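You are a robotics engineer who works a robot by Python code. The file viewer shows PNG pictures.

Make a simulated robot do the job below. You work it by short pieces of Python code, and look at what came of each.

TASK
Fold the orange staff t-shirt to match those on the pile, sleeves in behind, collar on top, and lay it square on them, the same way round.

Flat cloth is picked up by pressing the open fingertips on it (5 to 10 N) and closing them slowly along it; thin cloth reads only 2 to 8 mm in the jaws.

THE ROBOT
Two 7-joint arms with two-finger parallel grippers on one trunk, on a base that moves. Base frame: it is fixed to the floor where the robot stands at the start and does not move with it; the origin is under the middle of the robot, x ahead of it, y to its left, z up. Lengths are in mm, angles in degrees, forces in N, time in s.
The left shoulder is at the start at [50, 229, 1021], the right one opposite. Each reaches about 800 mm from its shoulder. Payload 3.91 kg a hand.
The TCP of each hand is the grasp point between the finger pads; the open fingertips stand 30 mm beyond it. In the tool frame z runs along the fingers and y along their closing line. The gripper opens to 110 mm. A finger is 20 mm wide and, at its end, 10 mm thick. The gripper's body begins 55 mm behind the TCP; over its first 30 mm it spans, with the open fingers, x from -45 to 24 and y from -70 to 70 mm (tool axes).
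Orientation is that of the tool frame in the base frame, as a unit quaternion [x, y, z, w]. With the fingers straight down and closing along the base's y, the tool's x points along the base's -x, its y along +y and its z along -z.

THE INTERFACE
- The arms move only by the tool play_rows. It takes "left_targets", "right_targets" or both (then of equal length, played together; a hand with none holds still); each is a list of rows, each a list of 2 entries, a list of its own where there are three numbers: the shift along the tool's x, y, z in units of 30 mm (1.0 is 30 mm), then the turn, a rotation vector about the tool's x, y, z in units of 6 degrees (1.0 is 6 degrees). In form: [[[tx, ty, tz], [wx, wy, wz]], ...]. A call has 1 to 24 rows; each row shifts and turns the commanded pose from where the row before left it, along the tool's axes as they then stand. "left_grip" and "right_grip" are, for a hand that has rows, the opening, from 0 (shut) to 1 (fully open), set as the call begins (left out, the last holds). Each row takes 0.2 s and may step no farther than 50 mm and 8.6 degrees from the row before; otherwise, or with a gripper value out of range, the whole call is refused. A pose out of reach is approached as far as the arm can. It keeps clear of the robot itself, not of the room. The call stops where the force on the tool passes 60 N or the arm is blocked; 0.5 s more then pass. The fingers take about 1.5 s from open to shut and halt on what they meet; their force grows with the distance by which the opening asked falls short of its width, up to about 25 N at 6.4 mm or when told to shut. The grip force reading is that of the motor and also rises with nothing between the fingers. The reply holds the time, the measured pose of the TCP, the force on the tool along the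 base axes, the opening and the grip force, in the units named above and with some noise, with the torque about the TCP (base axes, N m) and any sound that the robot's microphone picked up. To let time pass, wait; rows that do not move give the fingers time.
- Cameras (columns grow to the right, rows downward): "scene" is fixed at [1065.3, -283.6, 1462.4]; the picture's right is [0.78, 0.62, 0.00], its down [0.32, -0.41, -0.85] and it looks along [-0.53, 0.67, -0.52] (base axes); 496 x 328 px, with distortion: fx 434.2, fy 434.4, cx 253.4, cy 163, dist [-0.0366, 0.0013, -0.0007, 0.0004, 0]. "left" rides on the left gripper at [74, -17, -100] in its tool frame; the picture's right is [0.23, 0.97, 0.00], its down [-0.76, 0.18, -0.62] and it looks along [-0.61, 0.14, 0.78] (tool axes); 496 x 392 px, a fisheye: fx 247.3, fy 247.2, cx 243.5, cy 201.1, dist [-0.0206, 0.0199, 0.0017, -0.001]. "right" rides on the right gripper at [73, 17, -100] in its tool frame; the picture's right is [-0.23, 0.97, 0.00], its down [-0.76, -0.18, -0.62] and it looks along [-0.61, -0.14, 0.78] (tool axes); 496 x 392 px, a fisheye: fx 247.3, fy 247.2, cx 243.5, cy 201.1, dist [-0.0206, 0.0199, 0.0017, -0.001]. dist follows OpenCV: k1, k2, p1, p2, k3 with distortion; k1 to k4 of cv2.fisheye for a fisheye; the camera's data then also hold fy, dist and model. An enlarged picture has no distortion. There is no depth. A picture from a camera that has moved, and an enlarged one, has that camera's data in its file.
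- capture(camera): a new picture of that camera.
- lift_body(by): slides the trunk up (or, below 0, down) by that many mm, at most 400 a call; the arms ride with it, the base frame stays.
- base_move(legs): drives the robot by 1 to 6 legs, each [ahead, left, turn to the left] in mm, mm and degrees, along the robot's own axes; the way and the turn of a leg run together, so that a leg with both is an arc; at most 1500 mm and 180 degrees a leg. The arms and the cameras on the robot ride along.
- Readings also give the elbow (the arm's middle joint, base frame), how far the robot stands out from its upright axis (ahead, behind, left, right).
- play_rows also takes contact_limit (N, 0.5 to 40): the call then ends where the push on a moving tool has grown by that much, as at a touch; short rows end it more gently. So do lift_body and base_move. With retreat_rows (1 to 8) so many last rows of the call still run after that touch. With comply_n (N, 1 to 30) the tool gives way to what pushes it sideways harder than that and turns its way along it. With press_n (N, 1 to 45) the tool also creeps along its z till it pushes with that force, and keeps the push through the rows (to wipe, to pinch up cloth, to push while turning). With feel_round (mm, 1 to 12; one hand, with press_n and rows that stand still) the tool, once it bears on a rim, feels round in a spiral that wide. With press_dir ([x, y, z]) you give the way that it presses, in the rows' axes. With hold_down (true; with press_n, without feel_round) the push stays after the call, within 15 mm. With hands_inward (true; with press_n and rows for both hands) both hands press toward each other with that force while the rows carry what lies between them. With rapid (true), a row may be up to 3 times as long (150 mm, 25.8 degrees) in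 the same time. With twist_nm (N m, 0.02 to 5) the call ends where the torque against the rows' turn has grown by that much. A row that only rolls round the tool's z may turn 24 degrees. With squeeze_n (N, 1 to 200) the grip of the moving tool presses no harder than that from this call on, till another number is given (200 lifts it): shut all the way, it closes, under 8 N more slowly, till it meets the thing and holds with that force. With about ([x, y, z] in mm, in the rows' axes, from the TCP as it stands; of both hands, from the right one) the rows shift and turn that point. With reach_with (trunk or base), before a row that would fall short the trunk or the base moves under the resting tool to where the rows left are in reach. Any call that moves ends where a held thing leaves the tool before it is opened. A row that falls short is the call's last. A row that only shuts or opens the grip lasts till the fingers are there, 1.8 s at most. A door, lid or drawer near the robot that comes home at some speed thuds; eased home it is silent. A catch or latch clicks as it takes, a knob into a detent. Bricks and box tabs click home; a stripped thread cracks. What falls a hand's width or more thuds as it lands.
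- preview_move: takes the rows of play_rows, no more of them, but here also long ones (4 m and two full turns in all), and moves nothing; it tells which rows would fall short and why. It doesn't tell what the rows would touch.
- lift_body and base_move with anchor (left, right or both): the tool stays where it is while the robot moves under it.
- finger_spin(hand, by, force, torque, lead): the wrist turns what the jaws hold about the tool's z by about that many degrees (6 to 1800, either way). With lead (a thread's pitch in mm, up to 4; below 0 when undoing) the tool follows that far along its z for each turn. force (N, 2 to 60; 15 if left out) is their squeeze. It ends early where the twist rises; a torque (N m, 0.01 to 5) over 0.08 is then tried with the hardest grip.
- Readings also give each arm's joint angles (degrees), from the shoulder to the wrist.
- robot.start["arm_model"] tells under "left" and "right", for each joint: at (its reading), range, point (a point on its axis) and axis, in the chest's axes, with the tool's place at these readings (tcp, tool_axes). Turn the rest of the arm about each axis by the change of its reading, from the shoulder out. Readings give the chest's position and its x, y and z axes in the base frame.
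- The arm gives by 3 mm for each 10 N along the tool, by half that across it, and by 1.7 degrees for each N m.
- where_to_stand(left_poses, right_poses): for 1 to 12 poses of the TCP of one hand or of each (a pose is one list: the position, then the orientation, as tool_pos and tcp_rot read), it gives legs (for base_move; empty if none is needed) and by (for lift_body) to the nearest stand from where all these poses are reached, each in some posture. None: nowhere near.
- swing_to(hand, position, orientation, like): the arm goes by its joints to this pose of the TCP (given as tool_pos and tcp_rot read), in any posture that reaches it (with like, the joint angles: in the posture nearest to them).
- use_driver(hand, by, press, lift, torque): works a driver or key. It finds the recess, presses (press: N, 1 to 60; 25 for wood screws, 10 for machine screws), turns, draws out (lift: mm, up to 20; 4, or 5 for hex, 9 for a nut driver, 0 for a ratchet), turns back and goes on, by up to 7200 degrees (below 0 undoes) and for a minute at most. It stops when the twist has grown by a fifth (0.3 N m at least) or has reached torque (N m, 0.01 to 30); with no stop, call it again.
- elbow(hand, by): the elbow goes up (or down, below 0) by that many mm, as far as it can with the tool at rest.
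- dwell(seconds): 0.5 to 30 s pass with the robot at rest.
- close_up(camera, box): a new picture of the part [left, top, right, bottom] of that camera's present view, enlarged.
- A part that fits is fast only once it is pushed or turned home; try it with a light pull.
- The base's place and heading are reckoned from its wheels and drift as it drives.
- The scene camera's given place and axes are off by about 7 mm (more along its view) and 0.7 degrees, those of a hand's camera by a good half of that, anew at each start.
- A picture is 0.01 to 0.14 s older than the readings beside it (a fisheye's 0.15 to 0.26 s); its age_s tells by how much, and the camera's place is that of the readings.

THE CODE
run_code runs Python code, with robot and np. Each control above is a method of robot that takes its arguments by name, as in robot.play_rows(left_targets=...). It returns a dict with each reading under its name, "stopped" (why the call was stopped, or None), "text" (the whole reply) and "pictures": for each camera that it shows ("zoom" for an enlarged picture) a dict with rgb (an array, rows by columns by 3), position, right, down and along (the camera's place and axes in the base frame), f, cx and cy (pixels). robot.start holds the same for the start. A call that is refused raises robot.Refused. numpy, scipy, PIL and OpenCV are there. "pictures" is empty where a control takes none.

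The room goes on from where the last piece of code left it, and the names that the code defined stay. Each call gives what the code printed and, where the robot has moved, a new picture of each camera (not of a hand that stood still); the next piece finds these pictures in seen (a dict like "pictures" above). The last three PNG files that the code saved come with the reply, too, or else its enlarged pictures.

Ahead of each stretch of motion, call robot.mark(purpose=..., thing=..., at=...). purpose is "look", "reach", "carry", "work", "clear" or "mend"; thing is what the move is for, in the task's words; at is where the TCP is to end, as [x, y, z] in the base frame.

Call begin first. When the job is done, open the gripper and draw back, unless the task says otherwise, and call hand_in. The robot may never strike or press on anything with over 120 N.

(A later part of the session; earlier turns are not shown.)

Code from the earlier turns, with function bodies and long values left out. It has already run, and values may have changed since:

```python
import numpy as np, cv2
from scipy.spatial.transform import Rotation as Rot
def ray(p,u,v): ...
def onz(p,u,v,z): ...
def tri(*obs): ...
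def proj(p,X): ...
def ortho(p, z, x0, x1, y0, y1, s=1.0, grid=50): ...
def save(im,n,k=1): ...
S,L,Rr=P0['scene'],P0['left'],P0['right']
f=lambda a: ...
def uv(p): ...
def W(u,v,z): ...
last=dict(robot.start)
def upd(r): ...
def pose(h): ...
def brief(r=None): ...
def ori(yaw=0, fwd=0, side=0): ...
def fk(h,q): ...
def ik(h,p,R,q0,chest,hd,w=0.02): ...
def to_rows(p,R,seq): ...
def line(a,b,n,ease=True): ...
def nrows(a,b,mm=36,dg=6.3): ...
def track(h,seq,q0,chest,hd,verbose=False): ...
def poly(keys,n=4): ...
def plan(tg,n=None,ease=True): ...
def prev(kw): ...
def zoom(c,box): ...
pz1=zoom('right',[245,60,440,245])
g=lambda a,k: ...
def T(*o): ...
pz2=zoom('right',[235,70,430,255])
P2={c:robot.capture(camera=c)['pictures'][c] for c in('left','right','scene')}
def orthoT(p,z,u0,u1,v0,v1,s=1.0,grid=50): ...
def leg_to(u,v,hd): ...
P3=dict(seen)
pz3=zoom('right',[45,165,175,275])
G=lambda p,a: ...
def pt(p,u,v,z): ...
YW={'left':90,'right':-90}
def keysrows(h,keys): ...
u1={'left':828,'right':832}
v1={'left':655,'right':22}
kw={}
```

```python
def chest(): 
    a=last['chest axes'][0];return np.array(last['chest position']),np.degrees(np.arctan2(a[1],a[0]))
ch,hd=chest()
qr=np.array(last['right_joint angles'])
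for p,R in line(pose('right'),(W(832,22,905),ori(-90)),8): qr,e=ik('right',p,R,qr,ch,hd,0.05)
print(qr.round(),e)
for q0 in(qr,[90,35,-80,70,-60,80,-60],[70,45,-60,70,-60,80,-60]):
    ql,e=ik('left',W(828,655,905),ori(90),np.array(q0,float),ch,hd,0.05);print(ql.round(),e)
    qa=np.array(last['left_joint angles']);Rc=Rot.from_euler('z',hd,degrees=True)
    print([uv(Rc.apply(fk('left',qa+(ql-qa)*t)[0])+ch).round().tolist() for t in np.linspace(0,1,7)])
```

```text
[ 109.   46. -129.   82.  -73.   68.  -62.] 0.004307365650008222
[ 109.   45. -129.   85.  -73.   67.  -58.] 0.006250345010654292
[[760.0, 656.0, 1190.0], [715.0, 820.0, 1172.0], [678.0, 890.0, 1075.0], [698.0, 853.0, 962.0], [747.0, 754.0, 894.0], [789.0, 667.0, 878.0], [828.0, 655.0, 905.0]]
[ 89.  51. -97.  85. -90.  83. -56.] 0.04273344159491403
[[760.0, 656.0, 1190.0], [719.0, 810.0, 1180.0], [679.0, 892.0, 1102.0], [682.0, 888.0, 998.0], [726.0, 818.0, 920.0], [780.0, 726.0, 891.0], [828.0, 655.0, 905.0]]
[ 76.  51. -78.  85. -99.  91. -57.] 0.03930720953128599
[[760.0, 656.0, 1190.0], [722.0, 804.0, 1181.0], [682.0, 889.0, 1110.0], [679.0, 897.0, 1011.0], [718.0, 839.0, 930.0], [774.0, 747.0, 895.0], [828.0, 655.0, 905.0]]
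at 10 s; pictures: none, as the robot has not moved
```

```python
robot.mark(purpose='reach',thing='orange t-shirt, hem at the near fold line',at=W(828,655,826).tolist())
try:
    r=upd(robot.swing_to(hand='left',position=W(828,655,900).tolist(),orientation=ori(90).as_quat().tolist(),like=[109,45,-129,85,-73,67,-58]));brief(r)
    tg={'right':(W(832,22,900),ori(-90))}
    robot.mark(purpose='reach',thing='orange t-shirt, shoulder at the near fold line',at=W(832,22,826).tolist())
    r=upd(robot.play_rows(**plan(tg)));brief(r)
except robot.Refused as e: print('refused',e)
```

```text
t 14.8 stopped None base [242.1, 396.1, 10.1] chest [241.9, 396.8, 1140.8]
  left uvz [828.3 655.4 900. ] F [-0.2, -0.2, 0.2] w 63.6 0.1 q [106.8, 46.1, -125.7, 84.3, -74.8, 68.5, -58.3] elb [ 580.3  788.  1195.1]
  right uvz [ 878.4   36.3 1210. ] F [0.3, 0.4, 0.0] w 63.6 0.1 q [129.3, 35.9, -114.0, 58.4, -65.6, 95.1, -115.9] elb [ 565.3  -48.8 1300. ]
t 17.1 stopped None base [242.1, 396.1, 10.1] chest [241.8, 396.8, 1140.1]
  left uvz [828.2 655.4 900.3] F [-0.2, 0.1, 0.0] w 63.6 0.1 q [106.9, 46.2, -125.6, 84.4, -74.8, 68.6, -58.3] elb [ 580.3  788.  1195.1]
  right uvz [832.   21.6 899.7] F [0.0, 0.0, -0.1] w 63.6 0.0 q [106.8, 46.9, -126.0, 82.3, -74.5, 68.5, -61.0] elb [ 576.   -97.4 1192.8]
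at 17 s; pictures: scene, right, left
```

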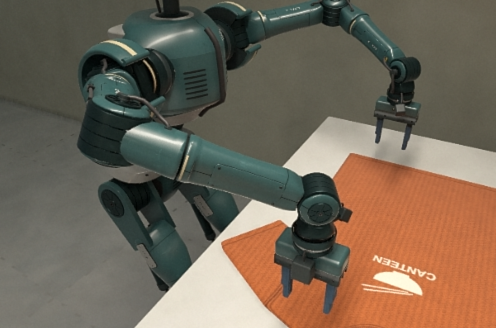

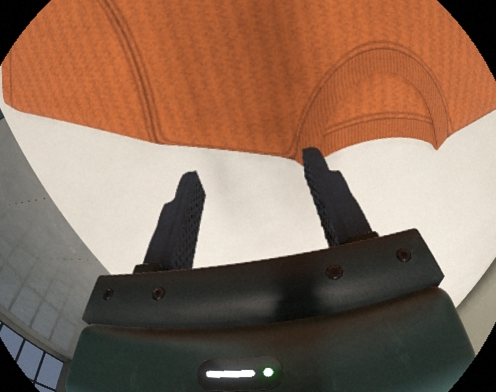

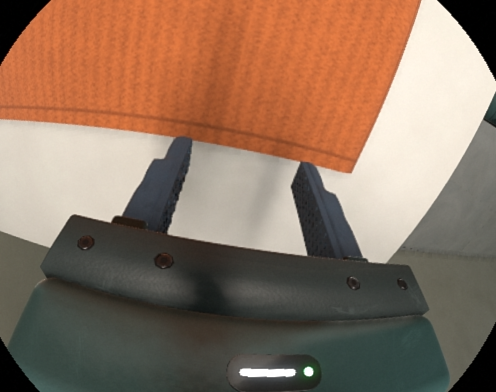

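```python
P4=dict(seen)
print('hem near',T((P4['left'],352,173),pt(P3['left'],715,676,795)))
print('neck far',T((P4['right'],437.5,150),pt(P3['right'],1050,-38,795)))
print('shoulder',T((P4['right'],160,143),pt(P3['right'],757,23,795)))
a=orthoT(P4['right'],800,650,1100,-80,150,2);b=orthoT(P4['left'],800,650,1100,530,760,2)
save(np.hstack([b,a]),'a.png')
kw={}
for h in YW:
    u,v=u1[h],v1[h]
    kw[h+'_targets']=keysrows(h,[(W(u,v,848),ori(YW[h])),(W(u,v,826),ori(YW[h])),(W(u+20,v,950),ori(YW[h],5)),(W(u+70,v,1100),ori(YW[h],15)),(W(u-50,v,950),ori(YW[h],25)),(W(u-170,v,835),ori(YW[h],35)),(W(u-195,v,830),ori(YW[h],35)),(W(u-210,v,880),ori(YW[h],20))])
prev(kw)
```

```text
hem near (array([716.1, 672.3, 808.4]), [1.3, 1.3])
neck far (array([1047.9,  -40.7,  794.4]), [3.4, 3.4])
shoulder (array([758.1,  25.7, 807.7]), [0.9, 0.9])
preview: left hand would fall short: row 7, 8 (row 7: joint 5 at its end (1 is at the shoulder); short by 8.0 mm and 0.0 degrees; the last pose is in reach with the trunk moved by 50.0 mm; with reach_with the robot looks for a place from which the rows are in reach)
at 17 s; pictures: scene, a.png
```

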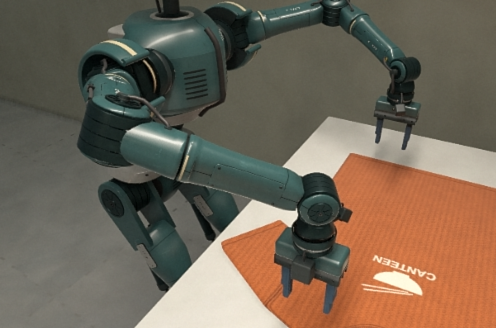

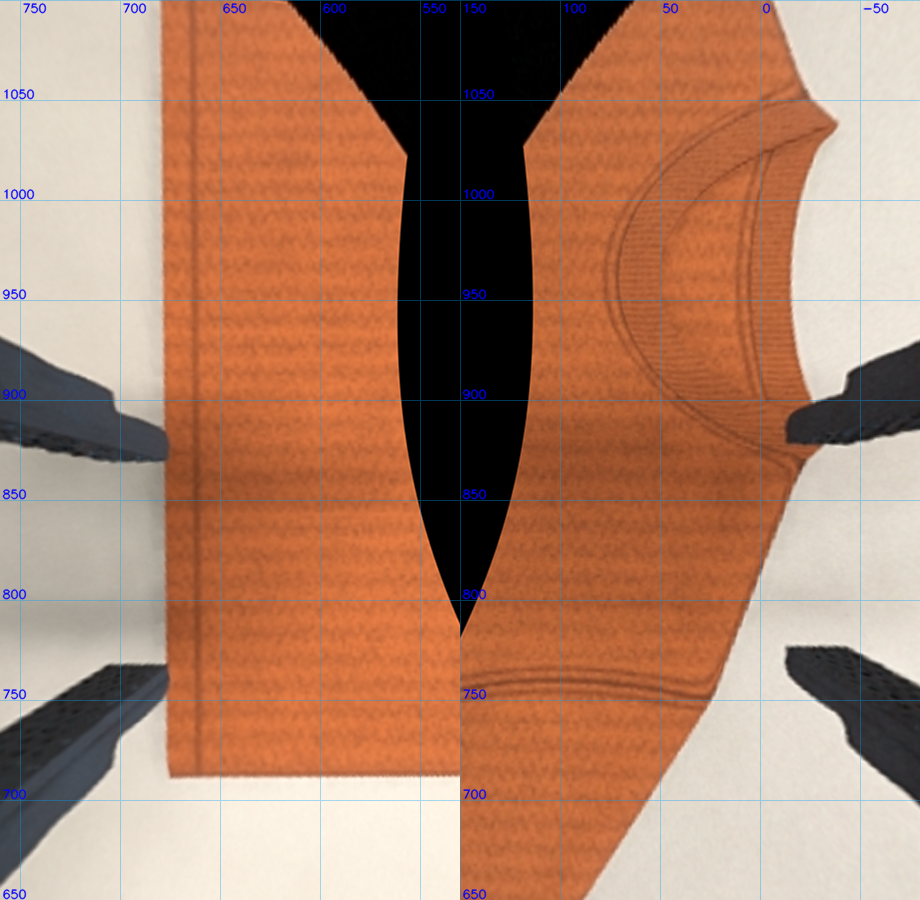

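```python
u1={'left':822,'right':821};v1={'left':655,'right':22}
robot.mark(purpose='reach',thing='orange t-shirt, near fold line',at=W(821,22,828).tolist())
r=upd(robot.play_rows(**plan({h:(W(u1[h],v1[h],846),ori(YW[h])) for h in YW},n=3)))
Z0=[[0,0,0],[0,0,0]]
r=upd(robot.play_rows(left_targets=[Z0]*6,right_targets=[Z0]*6,press_n=7));brief(r);print(r['text'][:600])
```

```text
t 19.6 stopped None base [242.1, 396.1, 10.1] chest [240.9, 396.8, 1142.8]
  left uvz [821.9 655.7 830.1] F [0.2, 0.0, 2.4] w 63.6 0.0 q [96.6, 45.6, -123.8, 82.6, -81.0, 61.8, -56.5] elb [ 588.   785.5 1158.1]
  right uvz [821.4  22.  831.7] F [-0.9, 0.0, 4.5] w 63.6 0.1 q [95.7, 47.3, -122.1, 81.4, -81.2, 63.1, -59.2] elb [ 580.8  -98.5 1154.1]
time_s: 19.6
left_tool_pos: [691.4, 792.1, 830.1]
left_tcp_rot: [0.767, -0.641, 0.001, -0.003]
left_force: [0.2, 0.0, 2.4]
left_mean force: [0.07, 0.05, 0.26]
left_torque: [0.0, -0.01, 0.0]
left_gripper_width: 63.6
left_gripper_force: 0.0
left_joint angles: [96.6, 45.6, -123.8, 82.6, -81.0, 61.8, -56.5]
left_elbow: [438.1, 878.0, 1158.1]
right_tool_pos: [804.2, 168.5, 831.7]
right_tcp_rot: [0.641, 0.768, 0.001, 0.001]
right_force: [-0.9, 0.0, 4.5]
right_mean force: [-0.08, 0.24, 0.58]
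right_torque: [0.01, -0.08, 0.0]
right_gripper_width: 63.6
right_gripper_force: 0.1
right_joint angles: [95.7,
at 20 s; pictures: scene, right, left
```

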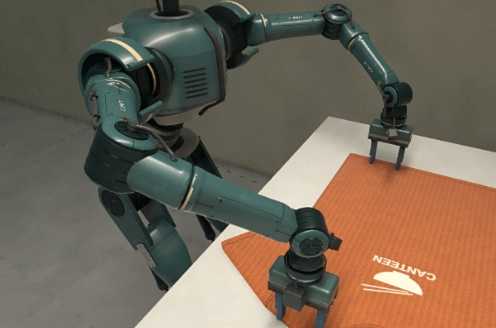

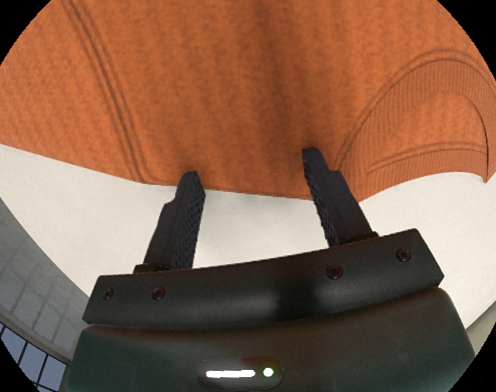

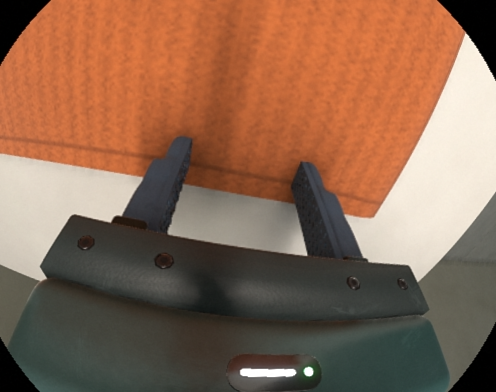

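```python
robot.mark(purpose='work',thing='orange t-shirt, pinch on the near fold line',at=W(821,22,830).tolist())
r=upd(robot.play_rows(left_targets=[Z0]*4,right_targets=[Z0]*4,press_n=7.5));brief(r)
r=upd(robot.play_rows(left_targets=[Z0]*10,right_targets=[Z0]*10,press_n=7.5,left_grip=0,right_grip=0,squeeze_n=7.5));brief(r)
```

```text
t 20.6 stopped None base [242.1, 396.1, 10.1] chest [240.4, 396.6, 1142.7]
  left uvz [822.1 655.6 829.7] F [-0.5, 0.3, 8.0] w 63.6 0.1 q [96.4, 45.5, -123.7, 82.4, -81.0, 61.8, -56.6] elb [ 589.   785.4 1156.9]
  right uvz [821.5  22.  831.4] F [-0.8, 0.1, 7.1] w 63.6 0.0 q [95.6, 47.3, -122.1, 81.4, -81.4, 62.8, -59.1] elb [ 580.4  -99.4 1153.9]
t 27.6 stopped None base [242.1, 396.1, 10.1] chest [240.4, 396.6, 1142.6]
  left uvz [822.  654.6 829.8] F [-1.2, 0.2, 8.3] w 5.1 7.9 q [96.3, 45.4, -123.5, 82.6, -81.5, 62.0, -56.0] elb [ 589.7  784.4 1157.2]
  right uvz [822.1  22.7 831.6] F [0.1, 0.0, 6.5] w 5.5 8.5 q [95.4, 47.3, -121.8, 81.5, -81.8, 63.0, -59.0] elb [ 580.5  -98.5 1153.1]
at 28 s; pictures: scene, right, left
```

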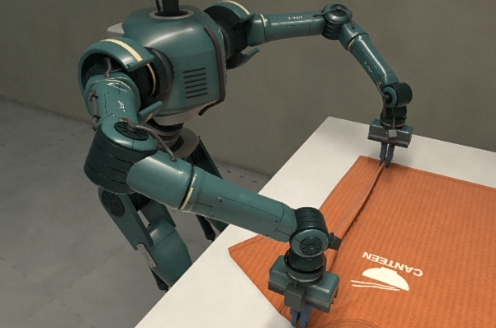

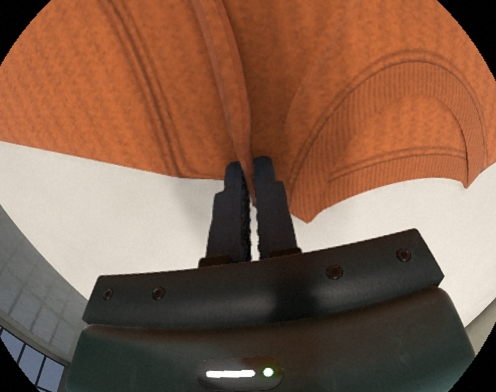

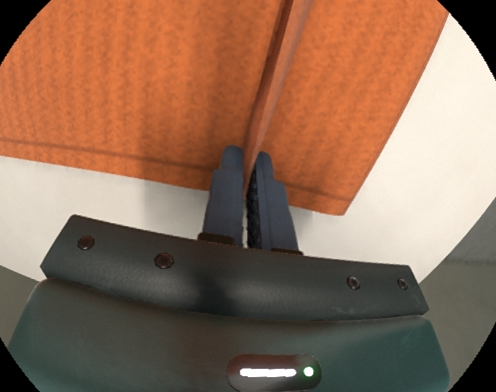

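```python
P5=dict(seen)
a=zoom('right',[180,90,320,230])['rgb'];b=zoom('left',[180,90,320,230])['rgb']
save(np.hstack([a,b]),'a.png',1.5)
save(zoom('scene',[215,130,496,328])['rgb'],'b.png',2.5)
save(orthoT(P5['scene'],802,540,1300,-100,800,1.3),'c.png')
```

```text
at 28 s; pictures: a.png, b.png, c.png
```

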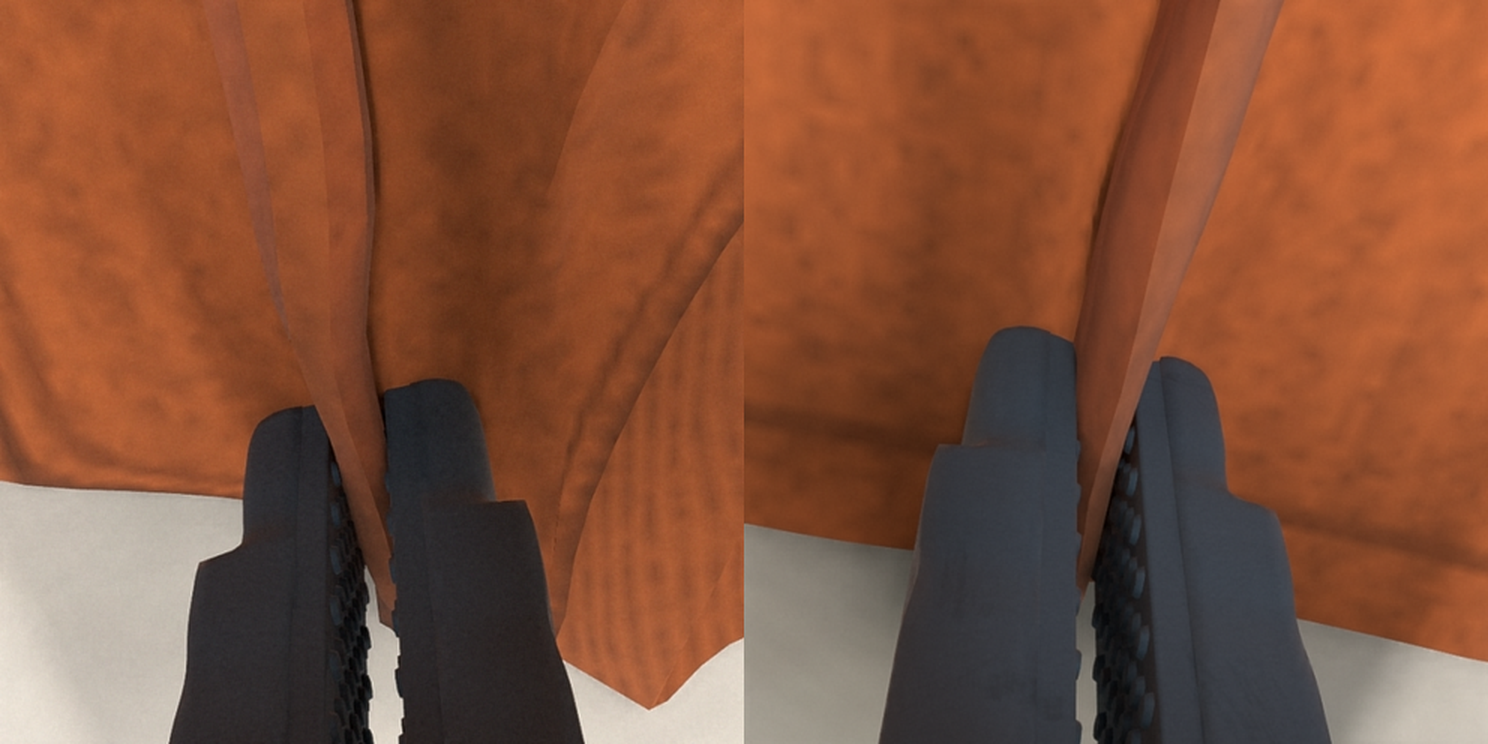

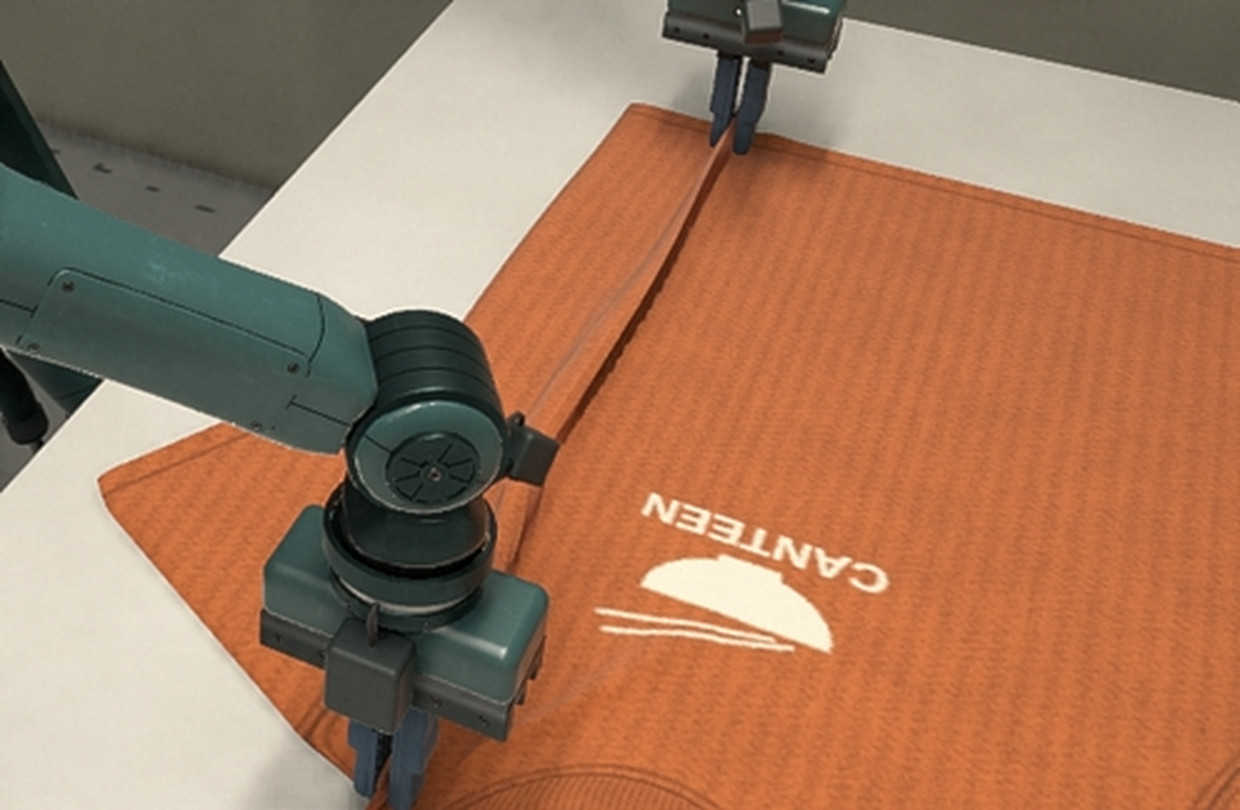

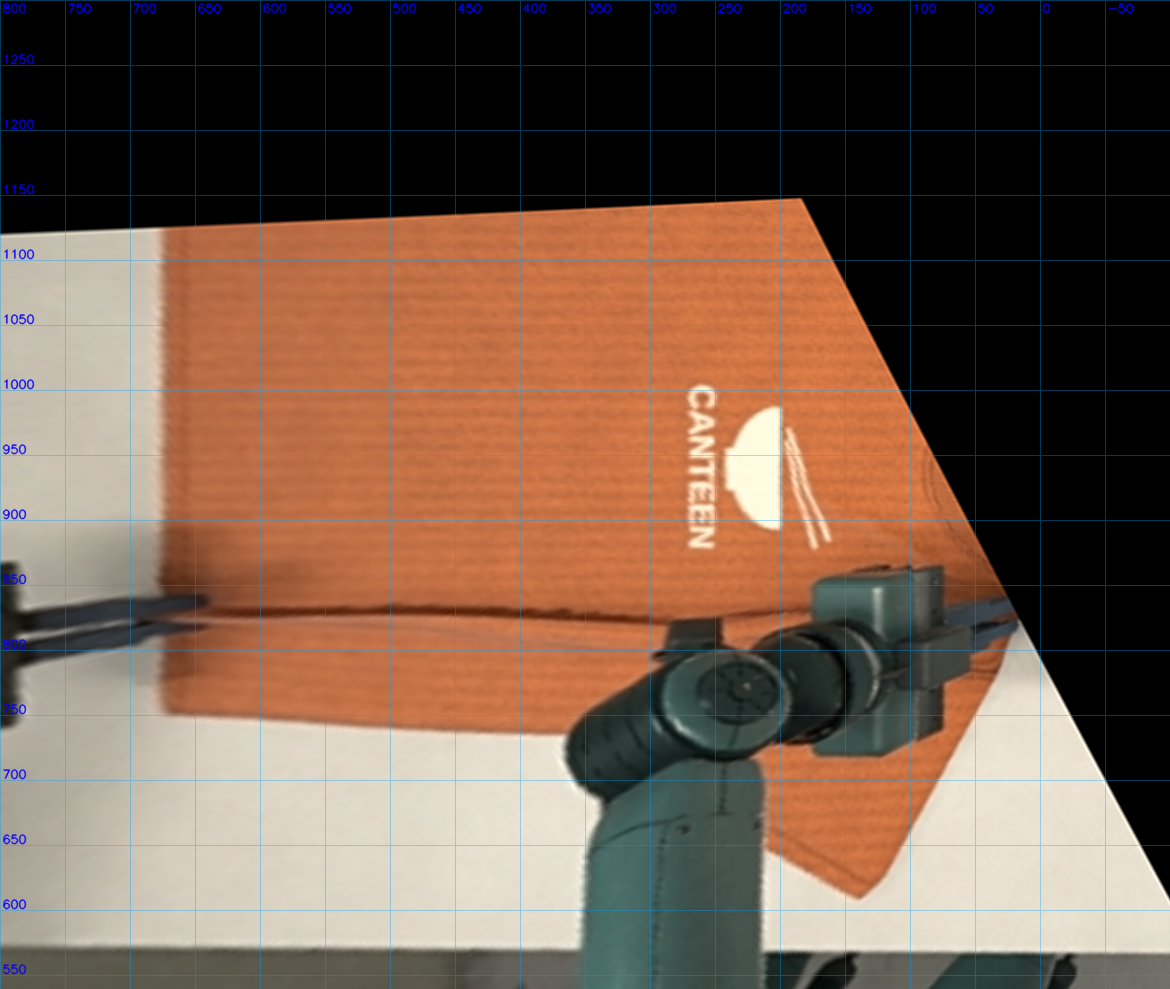

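```python
from scipy.interpolate import PchipInterpolator as PC
def spl(keys,n,ease=True):
    # keys: rows of (u,v,z,yaw,fwd,side); smooth curve, even steps
    K=np.array(keys,float);d=np.r_[0,np.cumsum(np.sqrt((np.diff(K[:,:3],axis=0)**2).sum(1)+(3*np.diff(K[:,3:],axis=0)**2).sum(1))+1e-6)]
    s=np.arange(1,n+1)/n
    if ease: s=0.5*s+0.5*(0.5-0.5*np.cos(np.pi*s))
    return PC(d,K)(s*d[-1])
def P(k): return (W(*k[:3]),ori(*k[3:]))
def both(keys,n,vs,ease=True,du=(0,0)):
    # keys: (u,spread,z,fwd) shared by both hands
    K=spl([(k[0],k[1],k[2],0,k[3],0) for k in keys],n,ease);kw={}
    for h,sg,d in(('left',1,du[0]),('right',-1,du[1])):
        kw[h+'_targets']=to_rows(*pose(h),[P((k[0]+d,vs[h]+sg*k[1],k[2],YW[h],k[4],0)) for k in K])
    return kw
kw=both([(822,0,831,0),(826,1,880,0),(855,2,980,5),(905,2,1080,10)],13,v1)
prev(kw)
for h in kw: kw[h]=[Z0]*2+kw[h]+[Z0]*2
robot.mark(purpose='work',thing='orange t-shirt, fold near side and sleeve under',at=W(905,20,1080).tolist())
r=upd(robot.play_rows(**kw,left_grip=0,right_grip=0,squeeze_n=200));brief(r)
save(zoom('scene',[200,30,496,328])['rgb'],'b.png',2)
```

```text
preview: every row is in reach
t 31.1 stopped None base [242.1, 396.1, 10.1] chest [241.9, 397.0, 1140.3]
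  left uvz [ 906.4  658.  1075.6] F [0.4, -1.3, -1.0] w 4.3 25.6 q [115.6, 38.8, -113.4, 64.7, -72.9, 83.9, -67.5] elb [ 591.4  755.3 1243. ]
  right uvz [ 906.4   19.9 1075. ] F [0.1, 1.3, -0.7] w 4.7 25.5 q [114.6, 39.5, -112.2, 62.9, -73.8, 84.9, -69.8] elb [ 588.7  -65.1 1238.2]
at 31 s; pictures: scene, right, left, b.png
```

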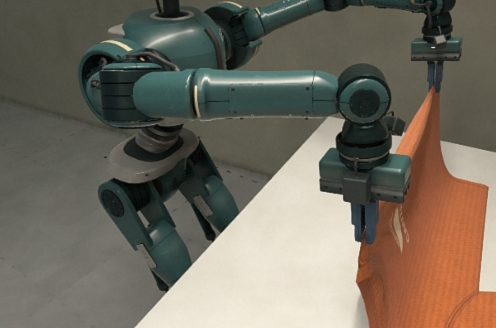

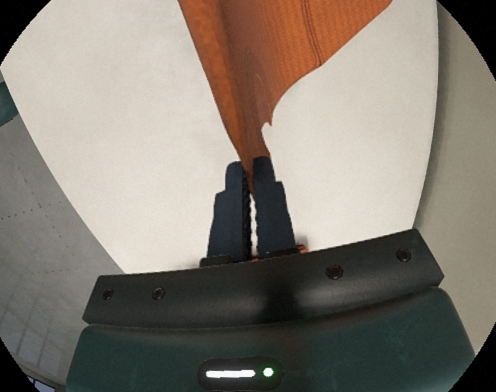

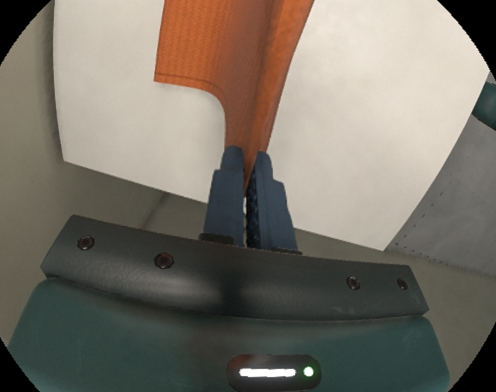

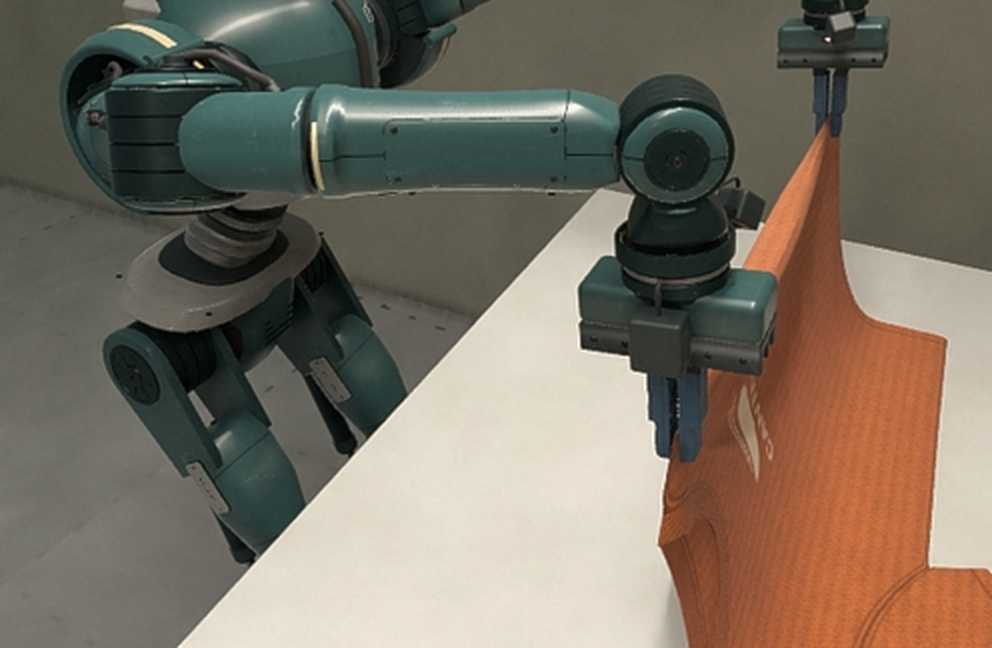

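```python
P6=dict(seen)
save(zoom('right',[160,0,340,180])['rgb'],'a.png',2);save(zoom('left',[140,0,330,180])['rgb'],'b.png',2)
save(zoom('scene',[330,200,458,328])['rgb'],'c.png',2)
```

```text
at 33 s; pictures: a.png, b.png, c.png
```

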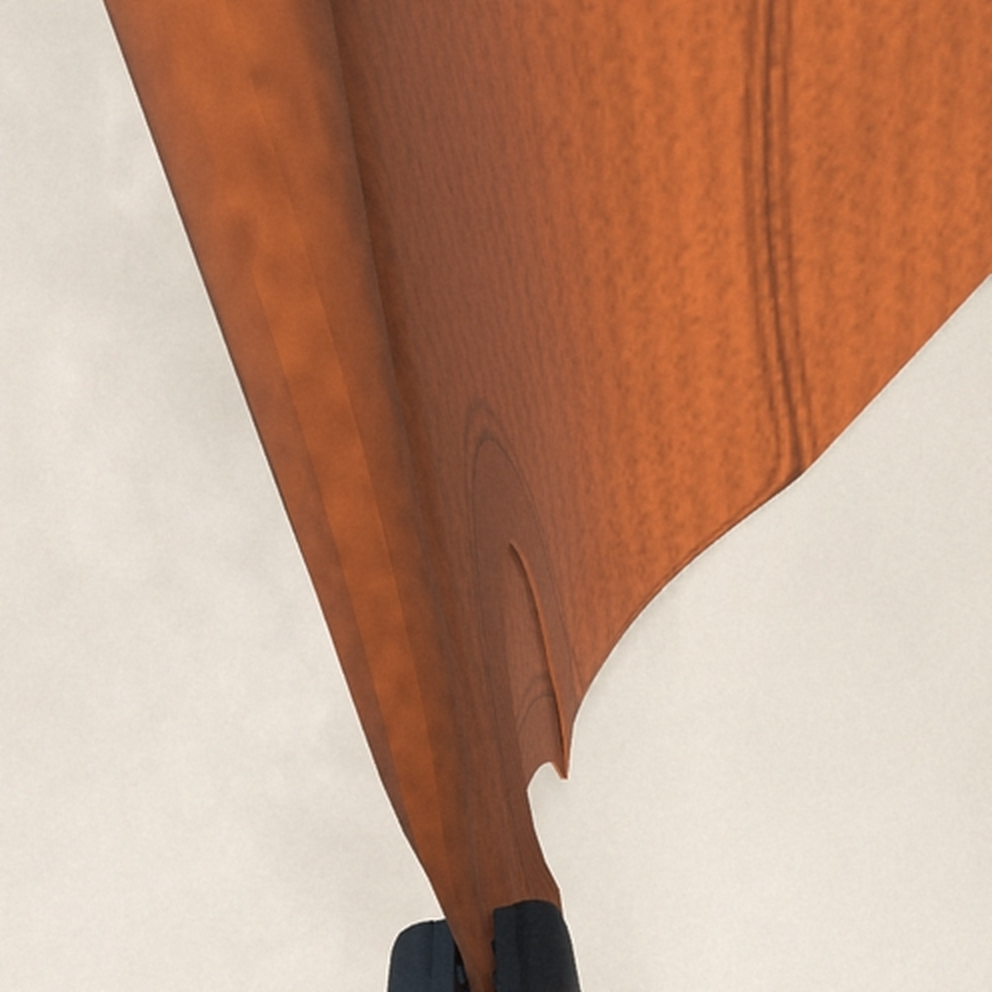

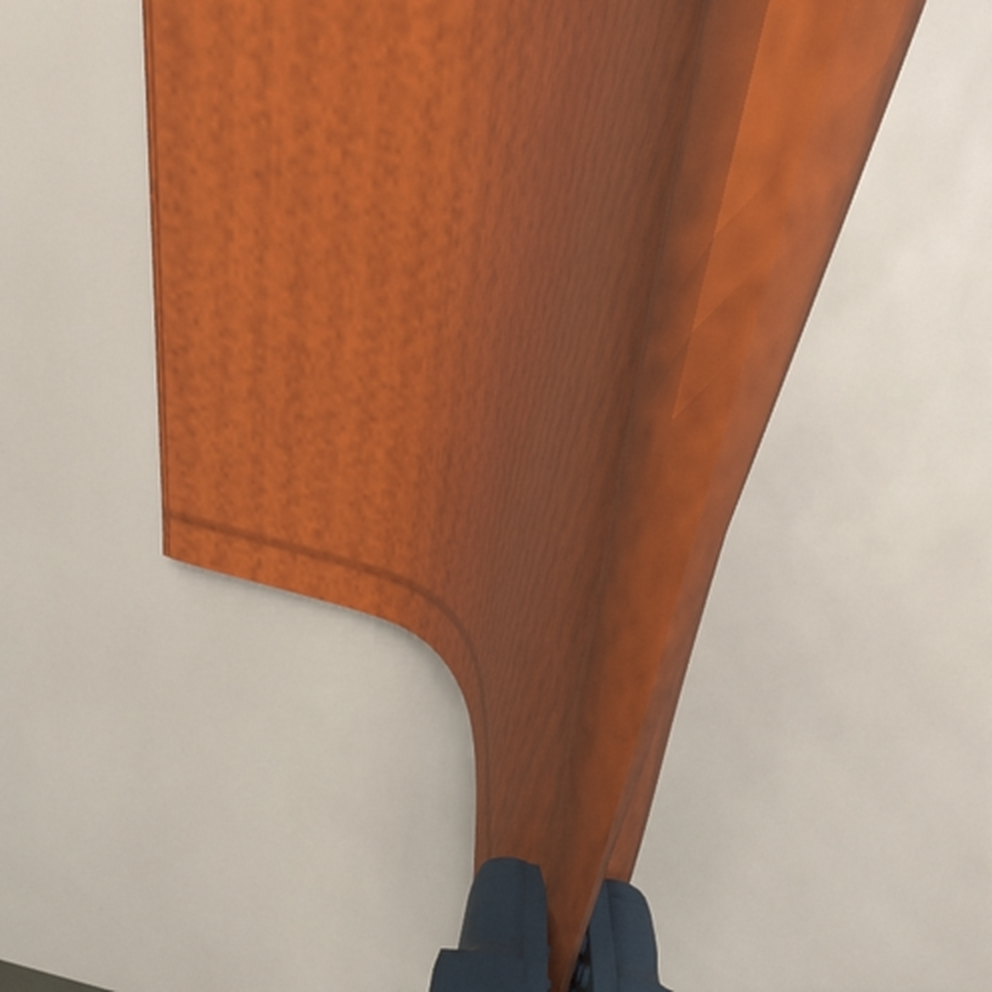

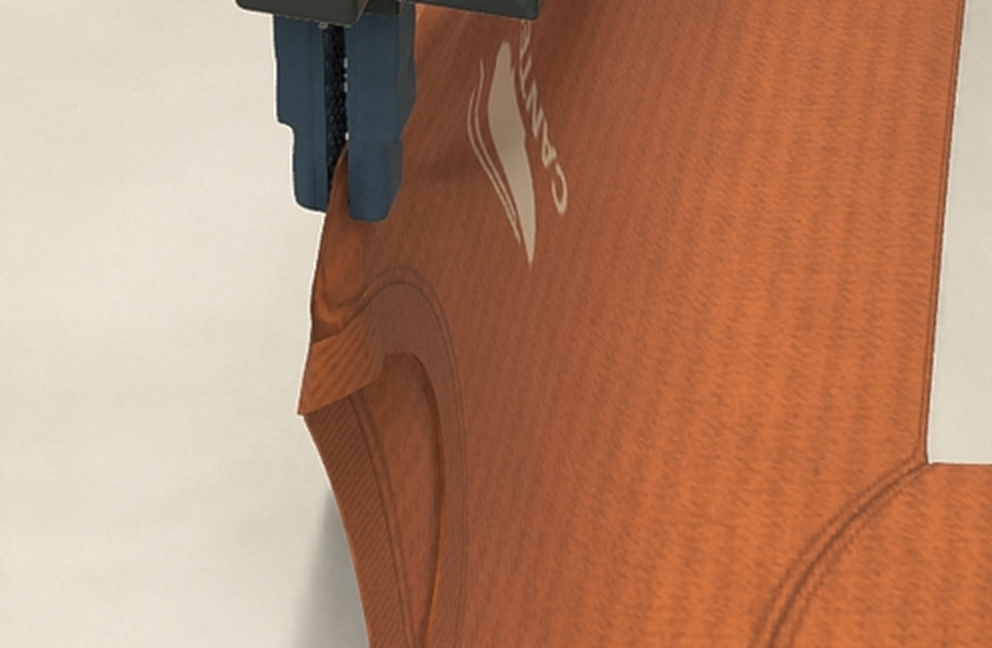

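```python
keys=[(906,3,1075,10),(893,3,1051,11),(850,3,1009,15),(770,3,930,22),(700,3,865,27),(672,3,846,30),(650,3,841,30)]
kw=both(keys,18,v1)
t=both(keys+[(635,3,885,25),(680,3,960,10)],22,v1);prev(t)
r=prev(kw)
if 'every row' in r['text']:
    robot.mark(purpose='work',thing='orange t-shirt, fold near side and sleeve under',at=W(650,19,841).tolist())
    r=upd(robot.play_rows(**kw));brief(r)
    save(zoom('scene',[200,100,496,328])['rgb'],'b.png',2.5)
```

```text
preview: every row is in reach
preview: every row is in reach
t 36.5 stopped None base [242.1, 396.1, 10.1] chest [241.6, 397.0, 1137.5]
  left uvz [651.2 656.8 840.6] F [1.0, -1.5, -1.4] w 4.3 24.8 q [91.9, 85.7, -127.0, 139.1, -149.3, 55.3, -15.7] elb [ 399.7  883.8 1127.2]
  right uvz [651.5  19.3 839.6] F [0.0, 1.1, -0.3] w 4.3 24.9 q [95.1, 88.8, -129.5, 137.6, -147.4, 52.9, -20.3] elb [ 381.1 -191.3 1127. ]
at 37 s; pictures: scene, right, left, b.png
```

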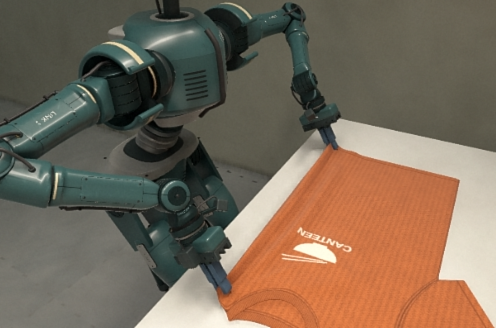

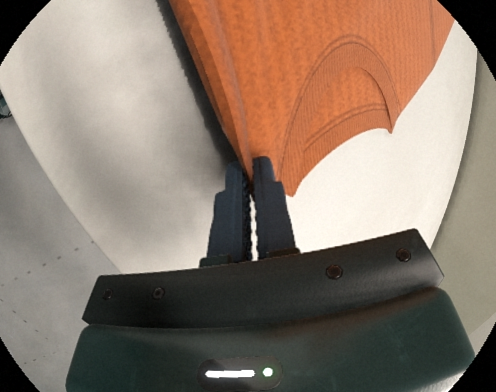

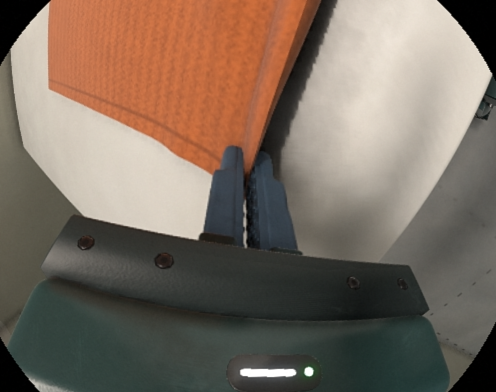

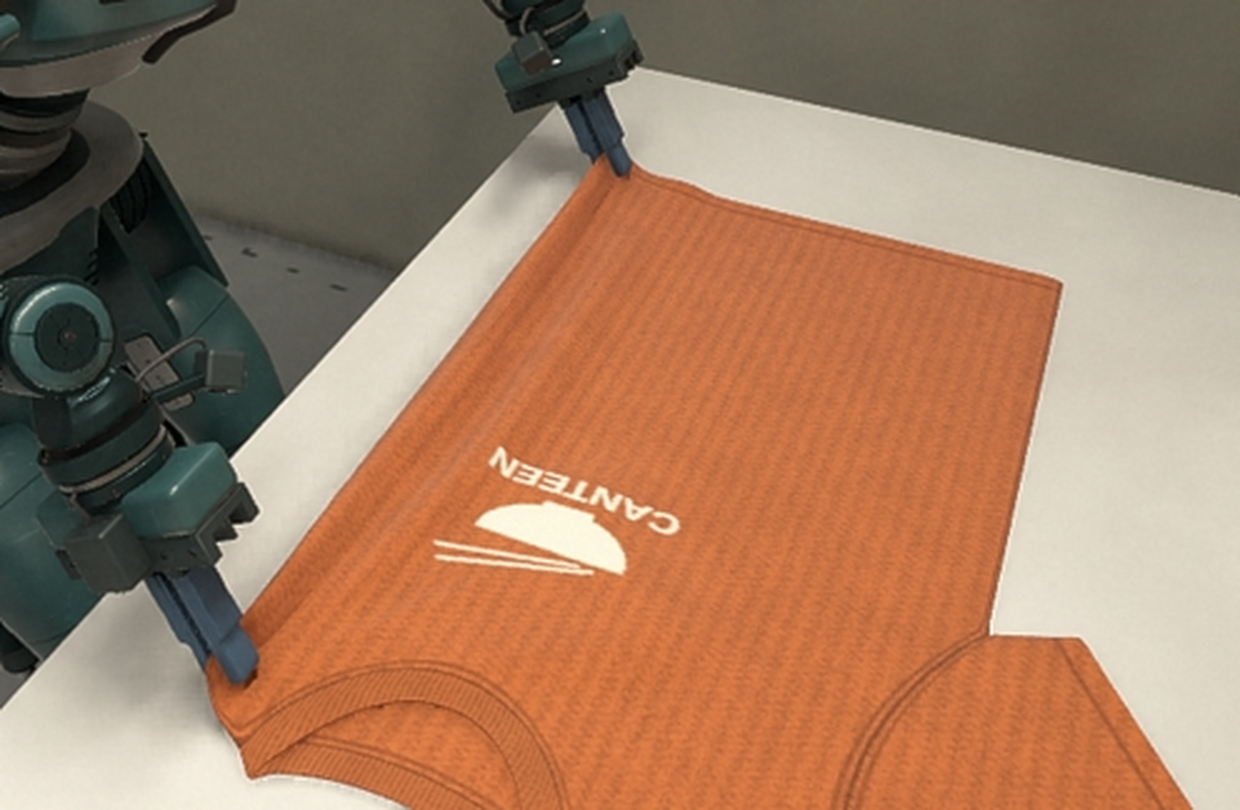

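```python
robot.mark(purpose='clear',thing='orange t-shirt, near fold',at=W(636,19,885).tolist())
kw=both([(651,3,840,30),(640,3,858,29),(636,3,885,25)],4,v1)
for h in kw: kw[h]=[Z0]*3+kw[h]
r=upd(robot.play_rows(**kw,left_grip=0.25,right_grip=0.25));brief(r)
kw=both([(636,3,885,25),(680,2,925,17),(760,0,940,6),(825,0,930,0)],8,v1)
robot.mark(purpose='reach',thing='orange t-shirt, far fold line',at=W(920,22,831).tolist())
r=upd(robot.play_rows(**kw,left_grip=0.58,right_grip=0.58));brief(r)
P7={c:robot.capture(camera=c)['pictures'][c] for c in('left','right','scene')}
a=orthoT(P7['right'],803,600,1200,-80,150,1.6);b=orthoT(P7['left'],803,600,1200,530,760,1.6);c=orthoT(P7['scene'],803,600,1200,-80,760,1.6)
save(np.hstack([b,a]),'a.png');save(c,'b.png')
```

```text
t 39.0 stopped None base [242.1, 396.1, 10.1] chest [241.7, 397.0, 1137.4]
  left uvz [636.  658.2 884.6] F [0.5, -0.3, -1.0] w 27.3 0.0 q [97.6, 91.1, -119.7, 143.7, -130.6, 63.9, -27.5] elb [ 372.7  886.5 1129.1]
  right uvz [636.2  18.  885.3] F [0.1, 0.1, -0.1] w 27.3 0.1 q [99.9, 94.5, -120.9, 142.3, -128.6, 62.8, -32.9] elb [ 352.4 -192.2 1125.9]
t 41.0 stopped None base [242.1, 396.1, 10.1] chest [241.5, 396.8, 1137.5]
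  left uvz [824.6 656.6 930.4] F [-0.2, 0.1, 0.0] w 63.2 0.1 q [98.7, 51.2, -105.9, 86.2, -84.0, 81.4, -55.7] elb [ 567.   805.7 1164. ]
  right uvz [825.2  22.9 929.9] F [-0.2, 0.1, 0.0] w 63.6 0.1 q [99.6, 51.7, -107.6, 84.8, -83.2, 81.0, -58.7] elb [ 562.5 -114.4 1165.8]
at 41 s; pictures: scene, right, left, a.png, b.png
```

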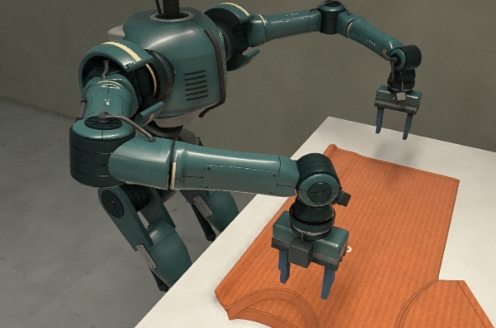

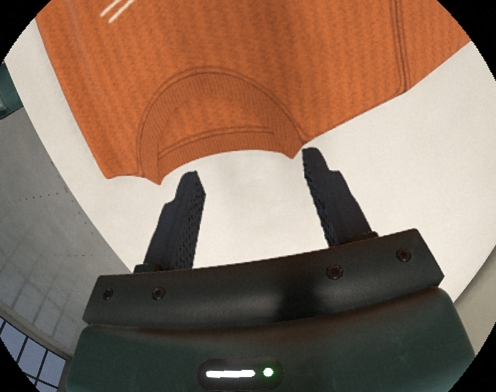

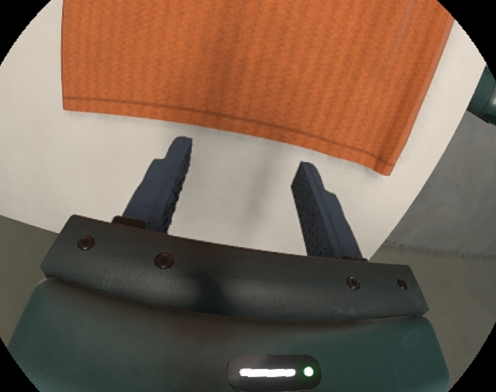

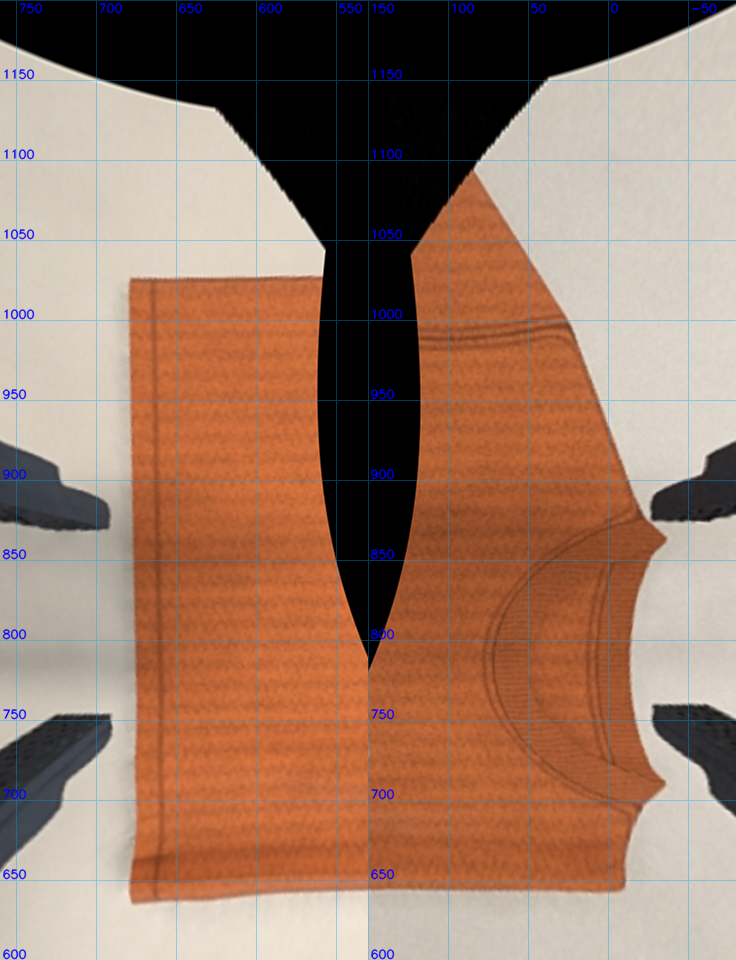

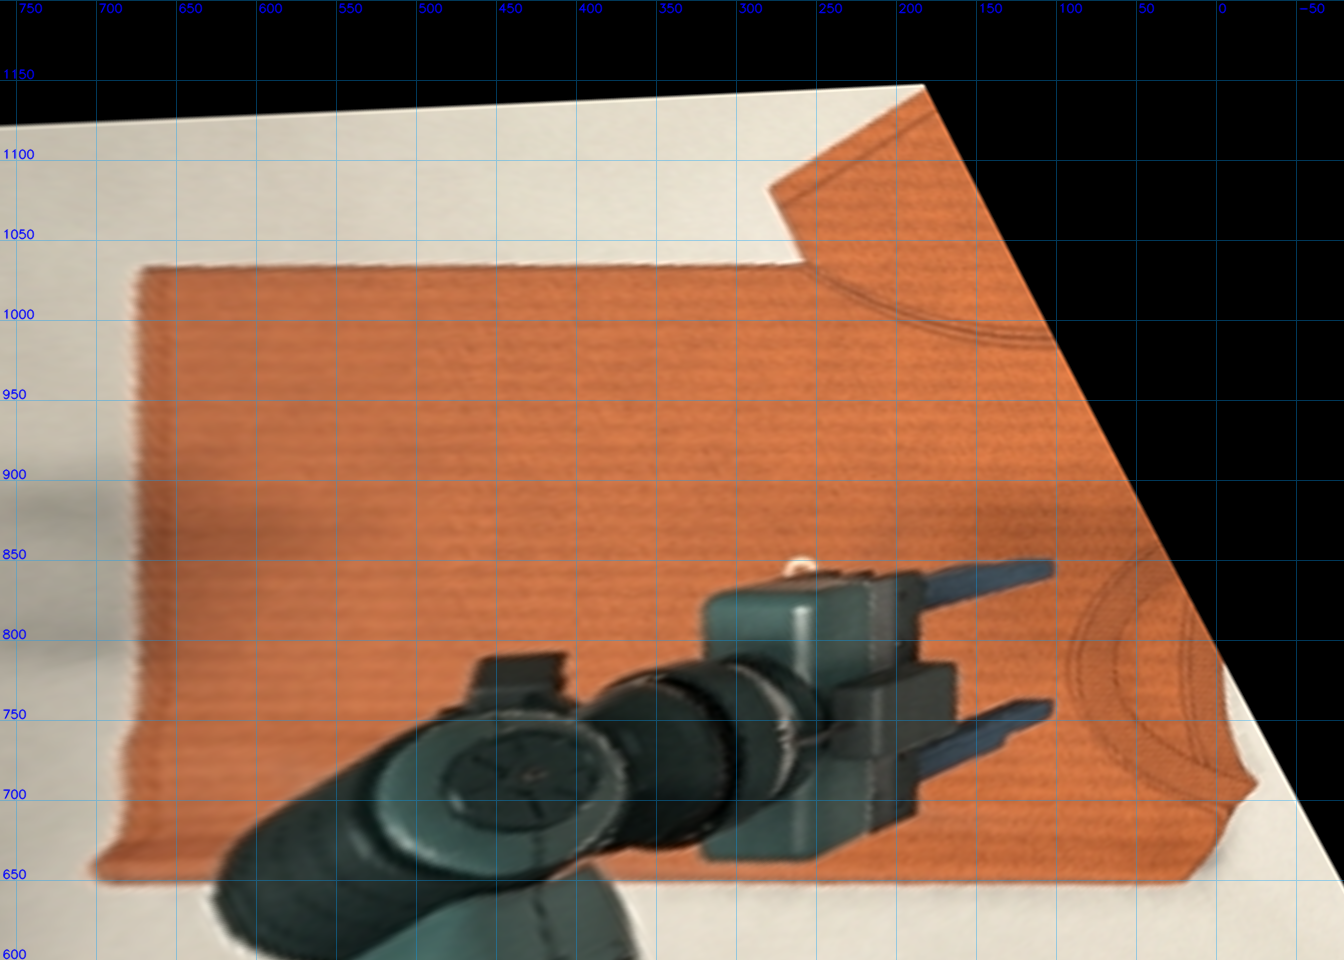

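```python
a=zoom('scene',[305,130,375,185]);b=zoom('scene',[205,255,285,328]);c=zoom('left',[330,100,420,190]);d=zoom('right',[80,120,170,200])
def tile(ims,k=1):
    H=max(i.shape[0] for i in ims);return np.hstack([np.pad(i,((0,H-i.shape[0]),(0,4),(0,0))) for i in ims])
save(np.vstack([tile([a['rgb'],b['rgb']]),tile([c['rgb'],d['rgb']])]),'a.png',1.3)
s=zoom('scene',[80,120,270,310]);ims=[]
for p,k in((s,1),(P3['left'],1)):
    im=p['rgb'].copy()
    if p is not s: im=cv2.resize(im,None,fx=4,fy=4,interpolation=cv2.INTER_CUBIC);k=4
    for side in(-150,150):
        for z in(500,600,700,780,860):
            for x in(0,50,100,150,200):
                q=(proj(p,W(309+x,346+side,z))*k).astype(int);cv2.circle(im,tuple(q),2,(255,0,0) if z==780 else (255,255,0),-1)
    ims.append(im)
save(ims[0],'b.png',2);save(ims[1][0:560,1300:1984],'c.png',1.5)
```

```text
at 41 s; pictures: a.png, b.png, c.png
```

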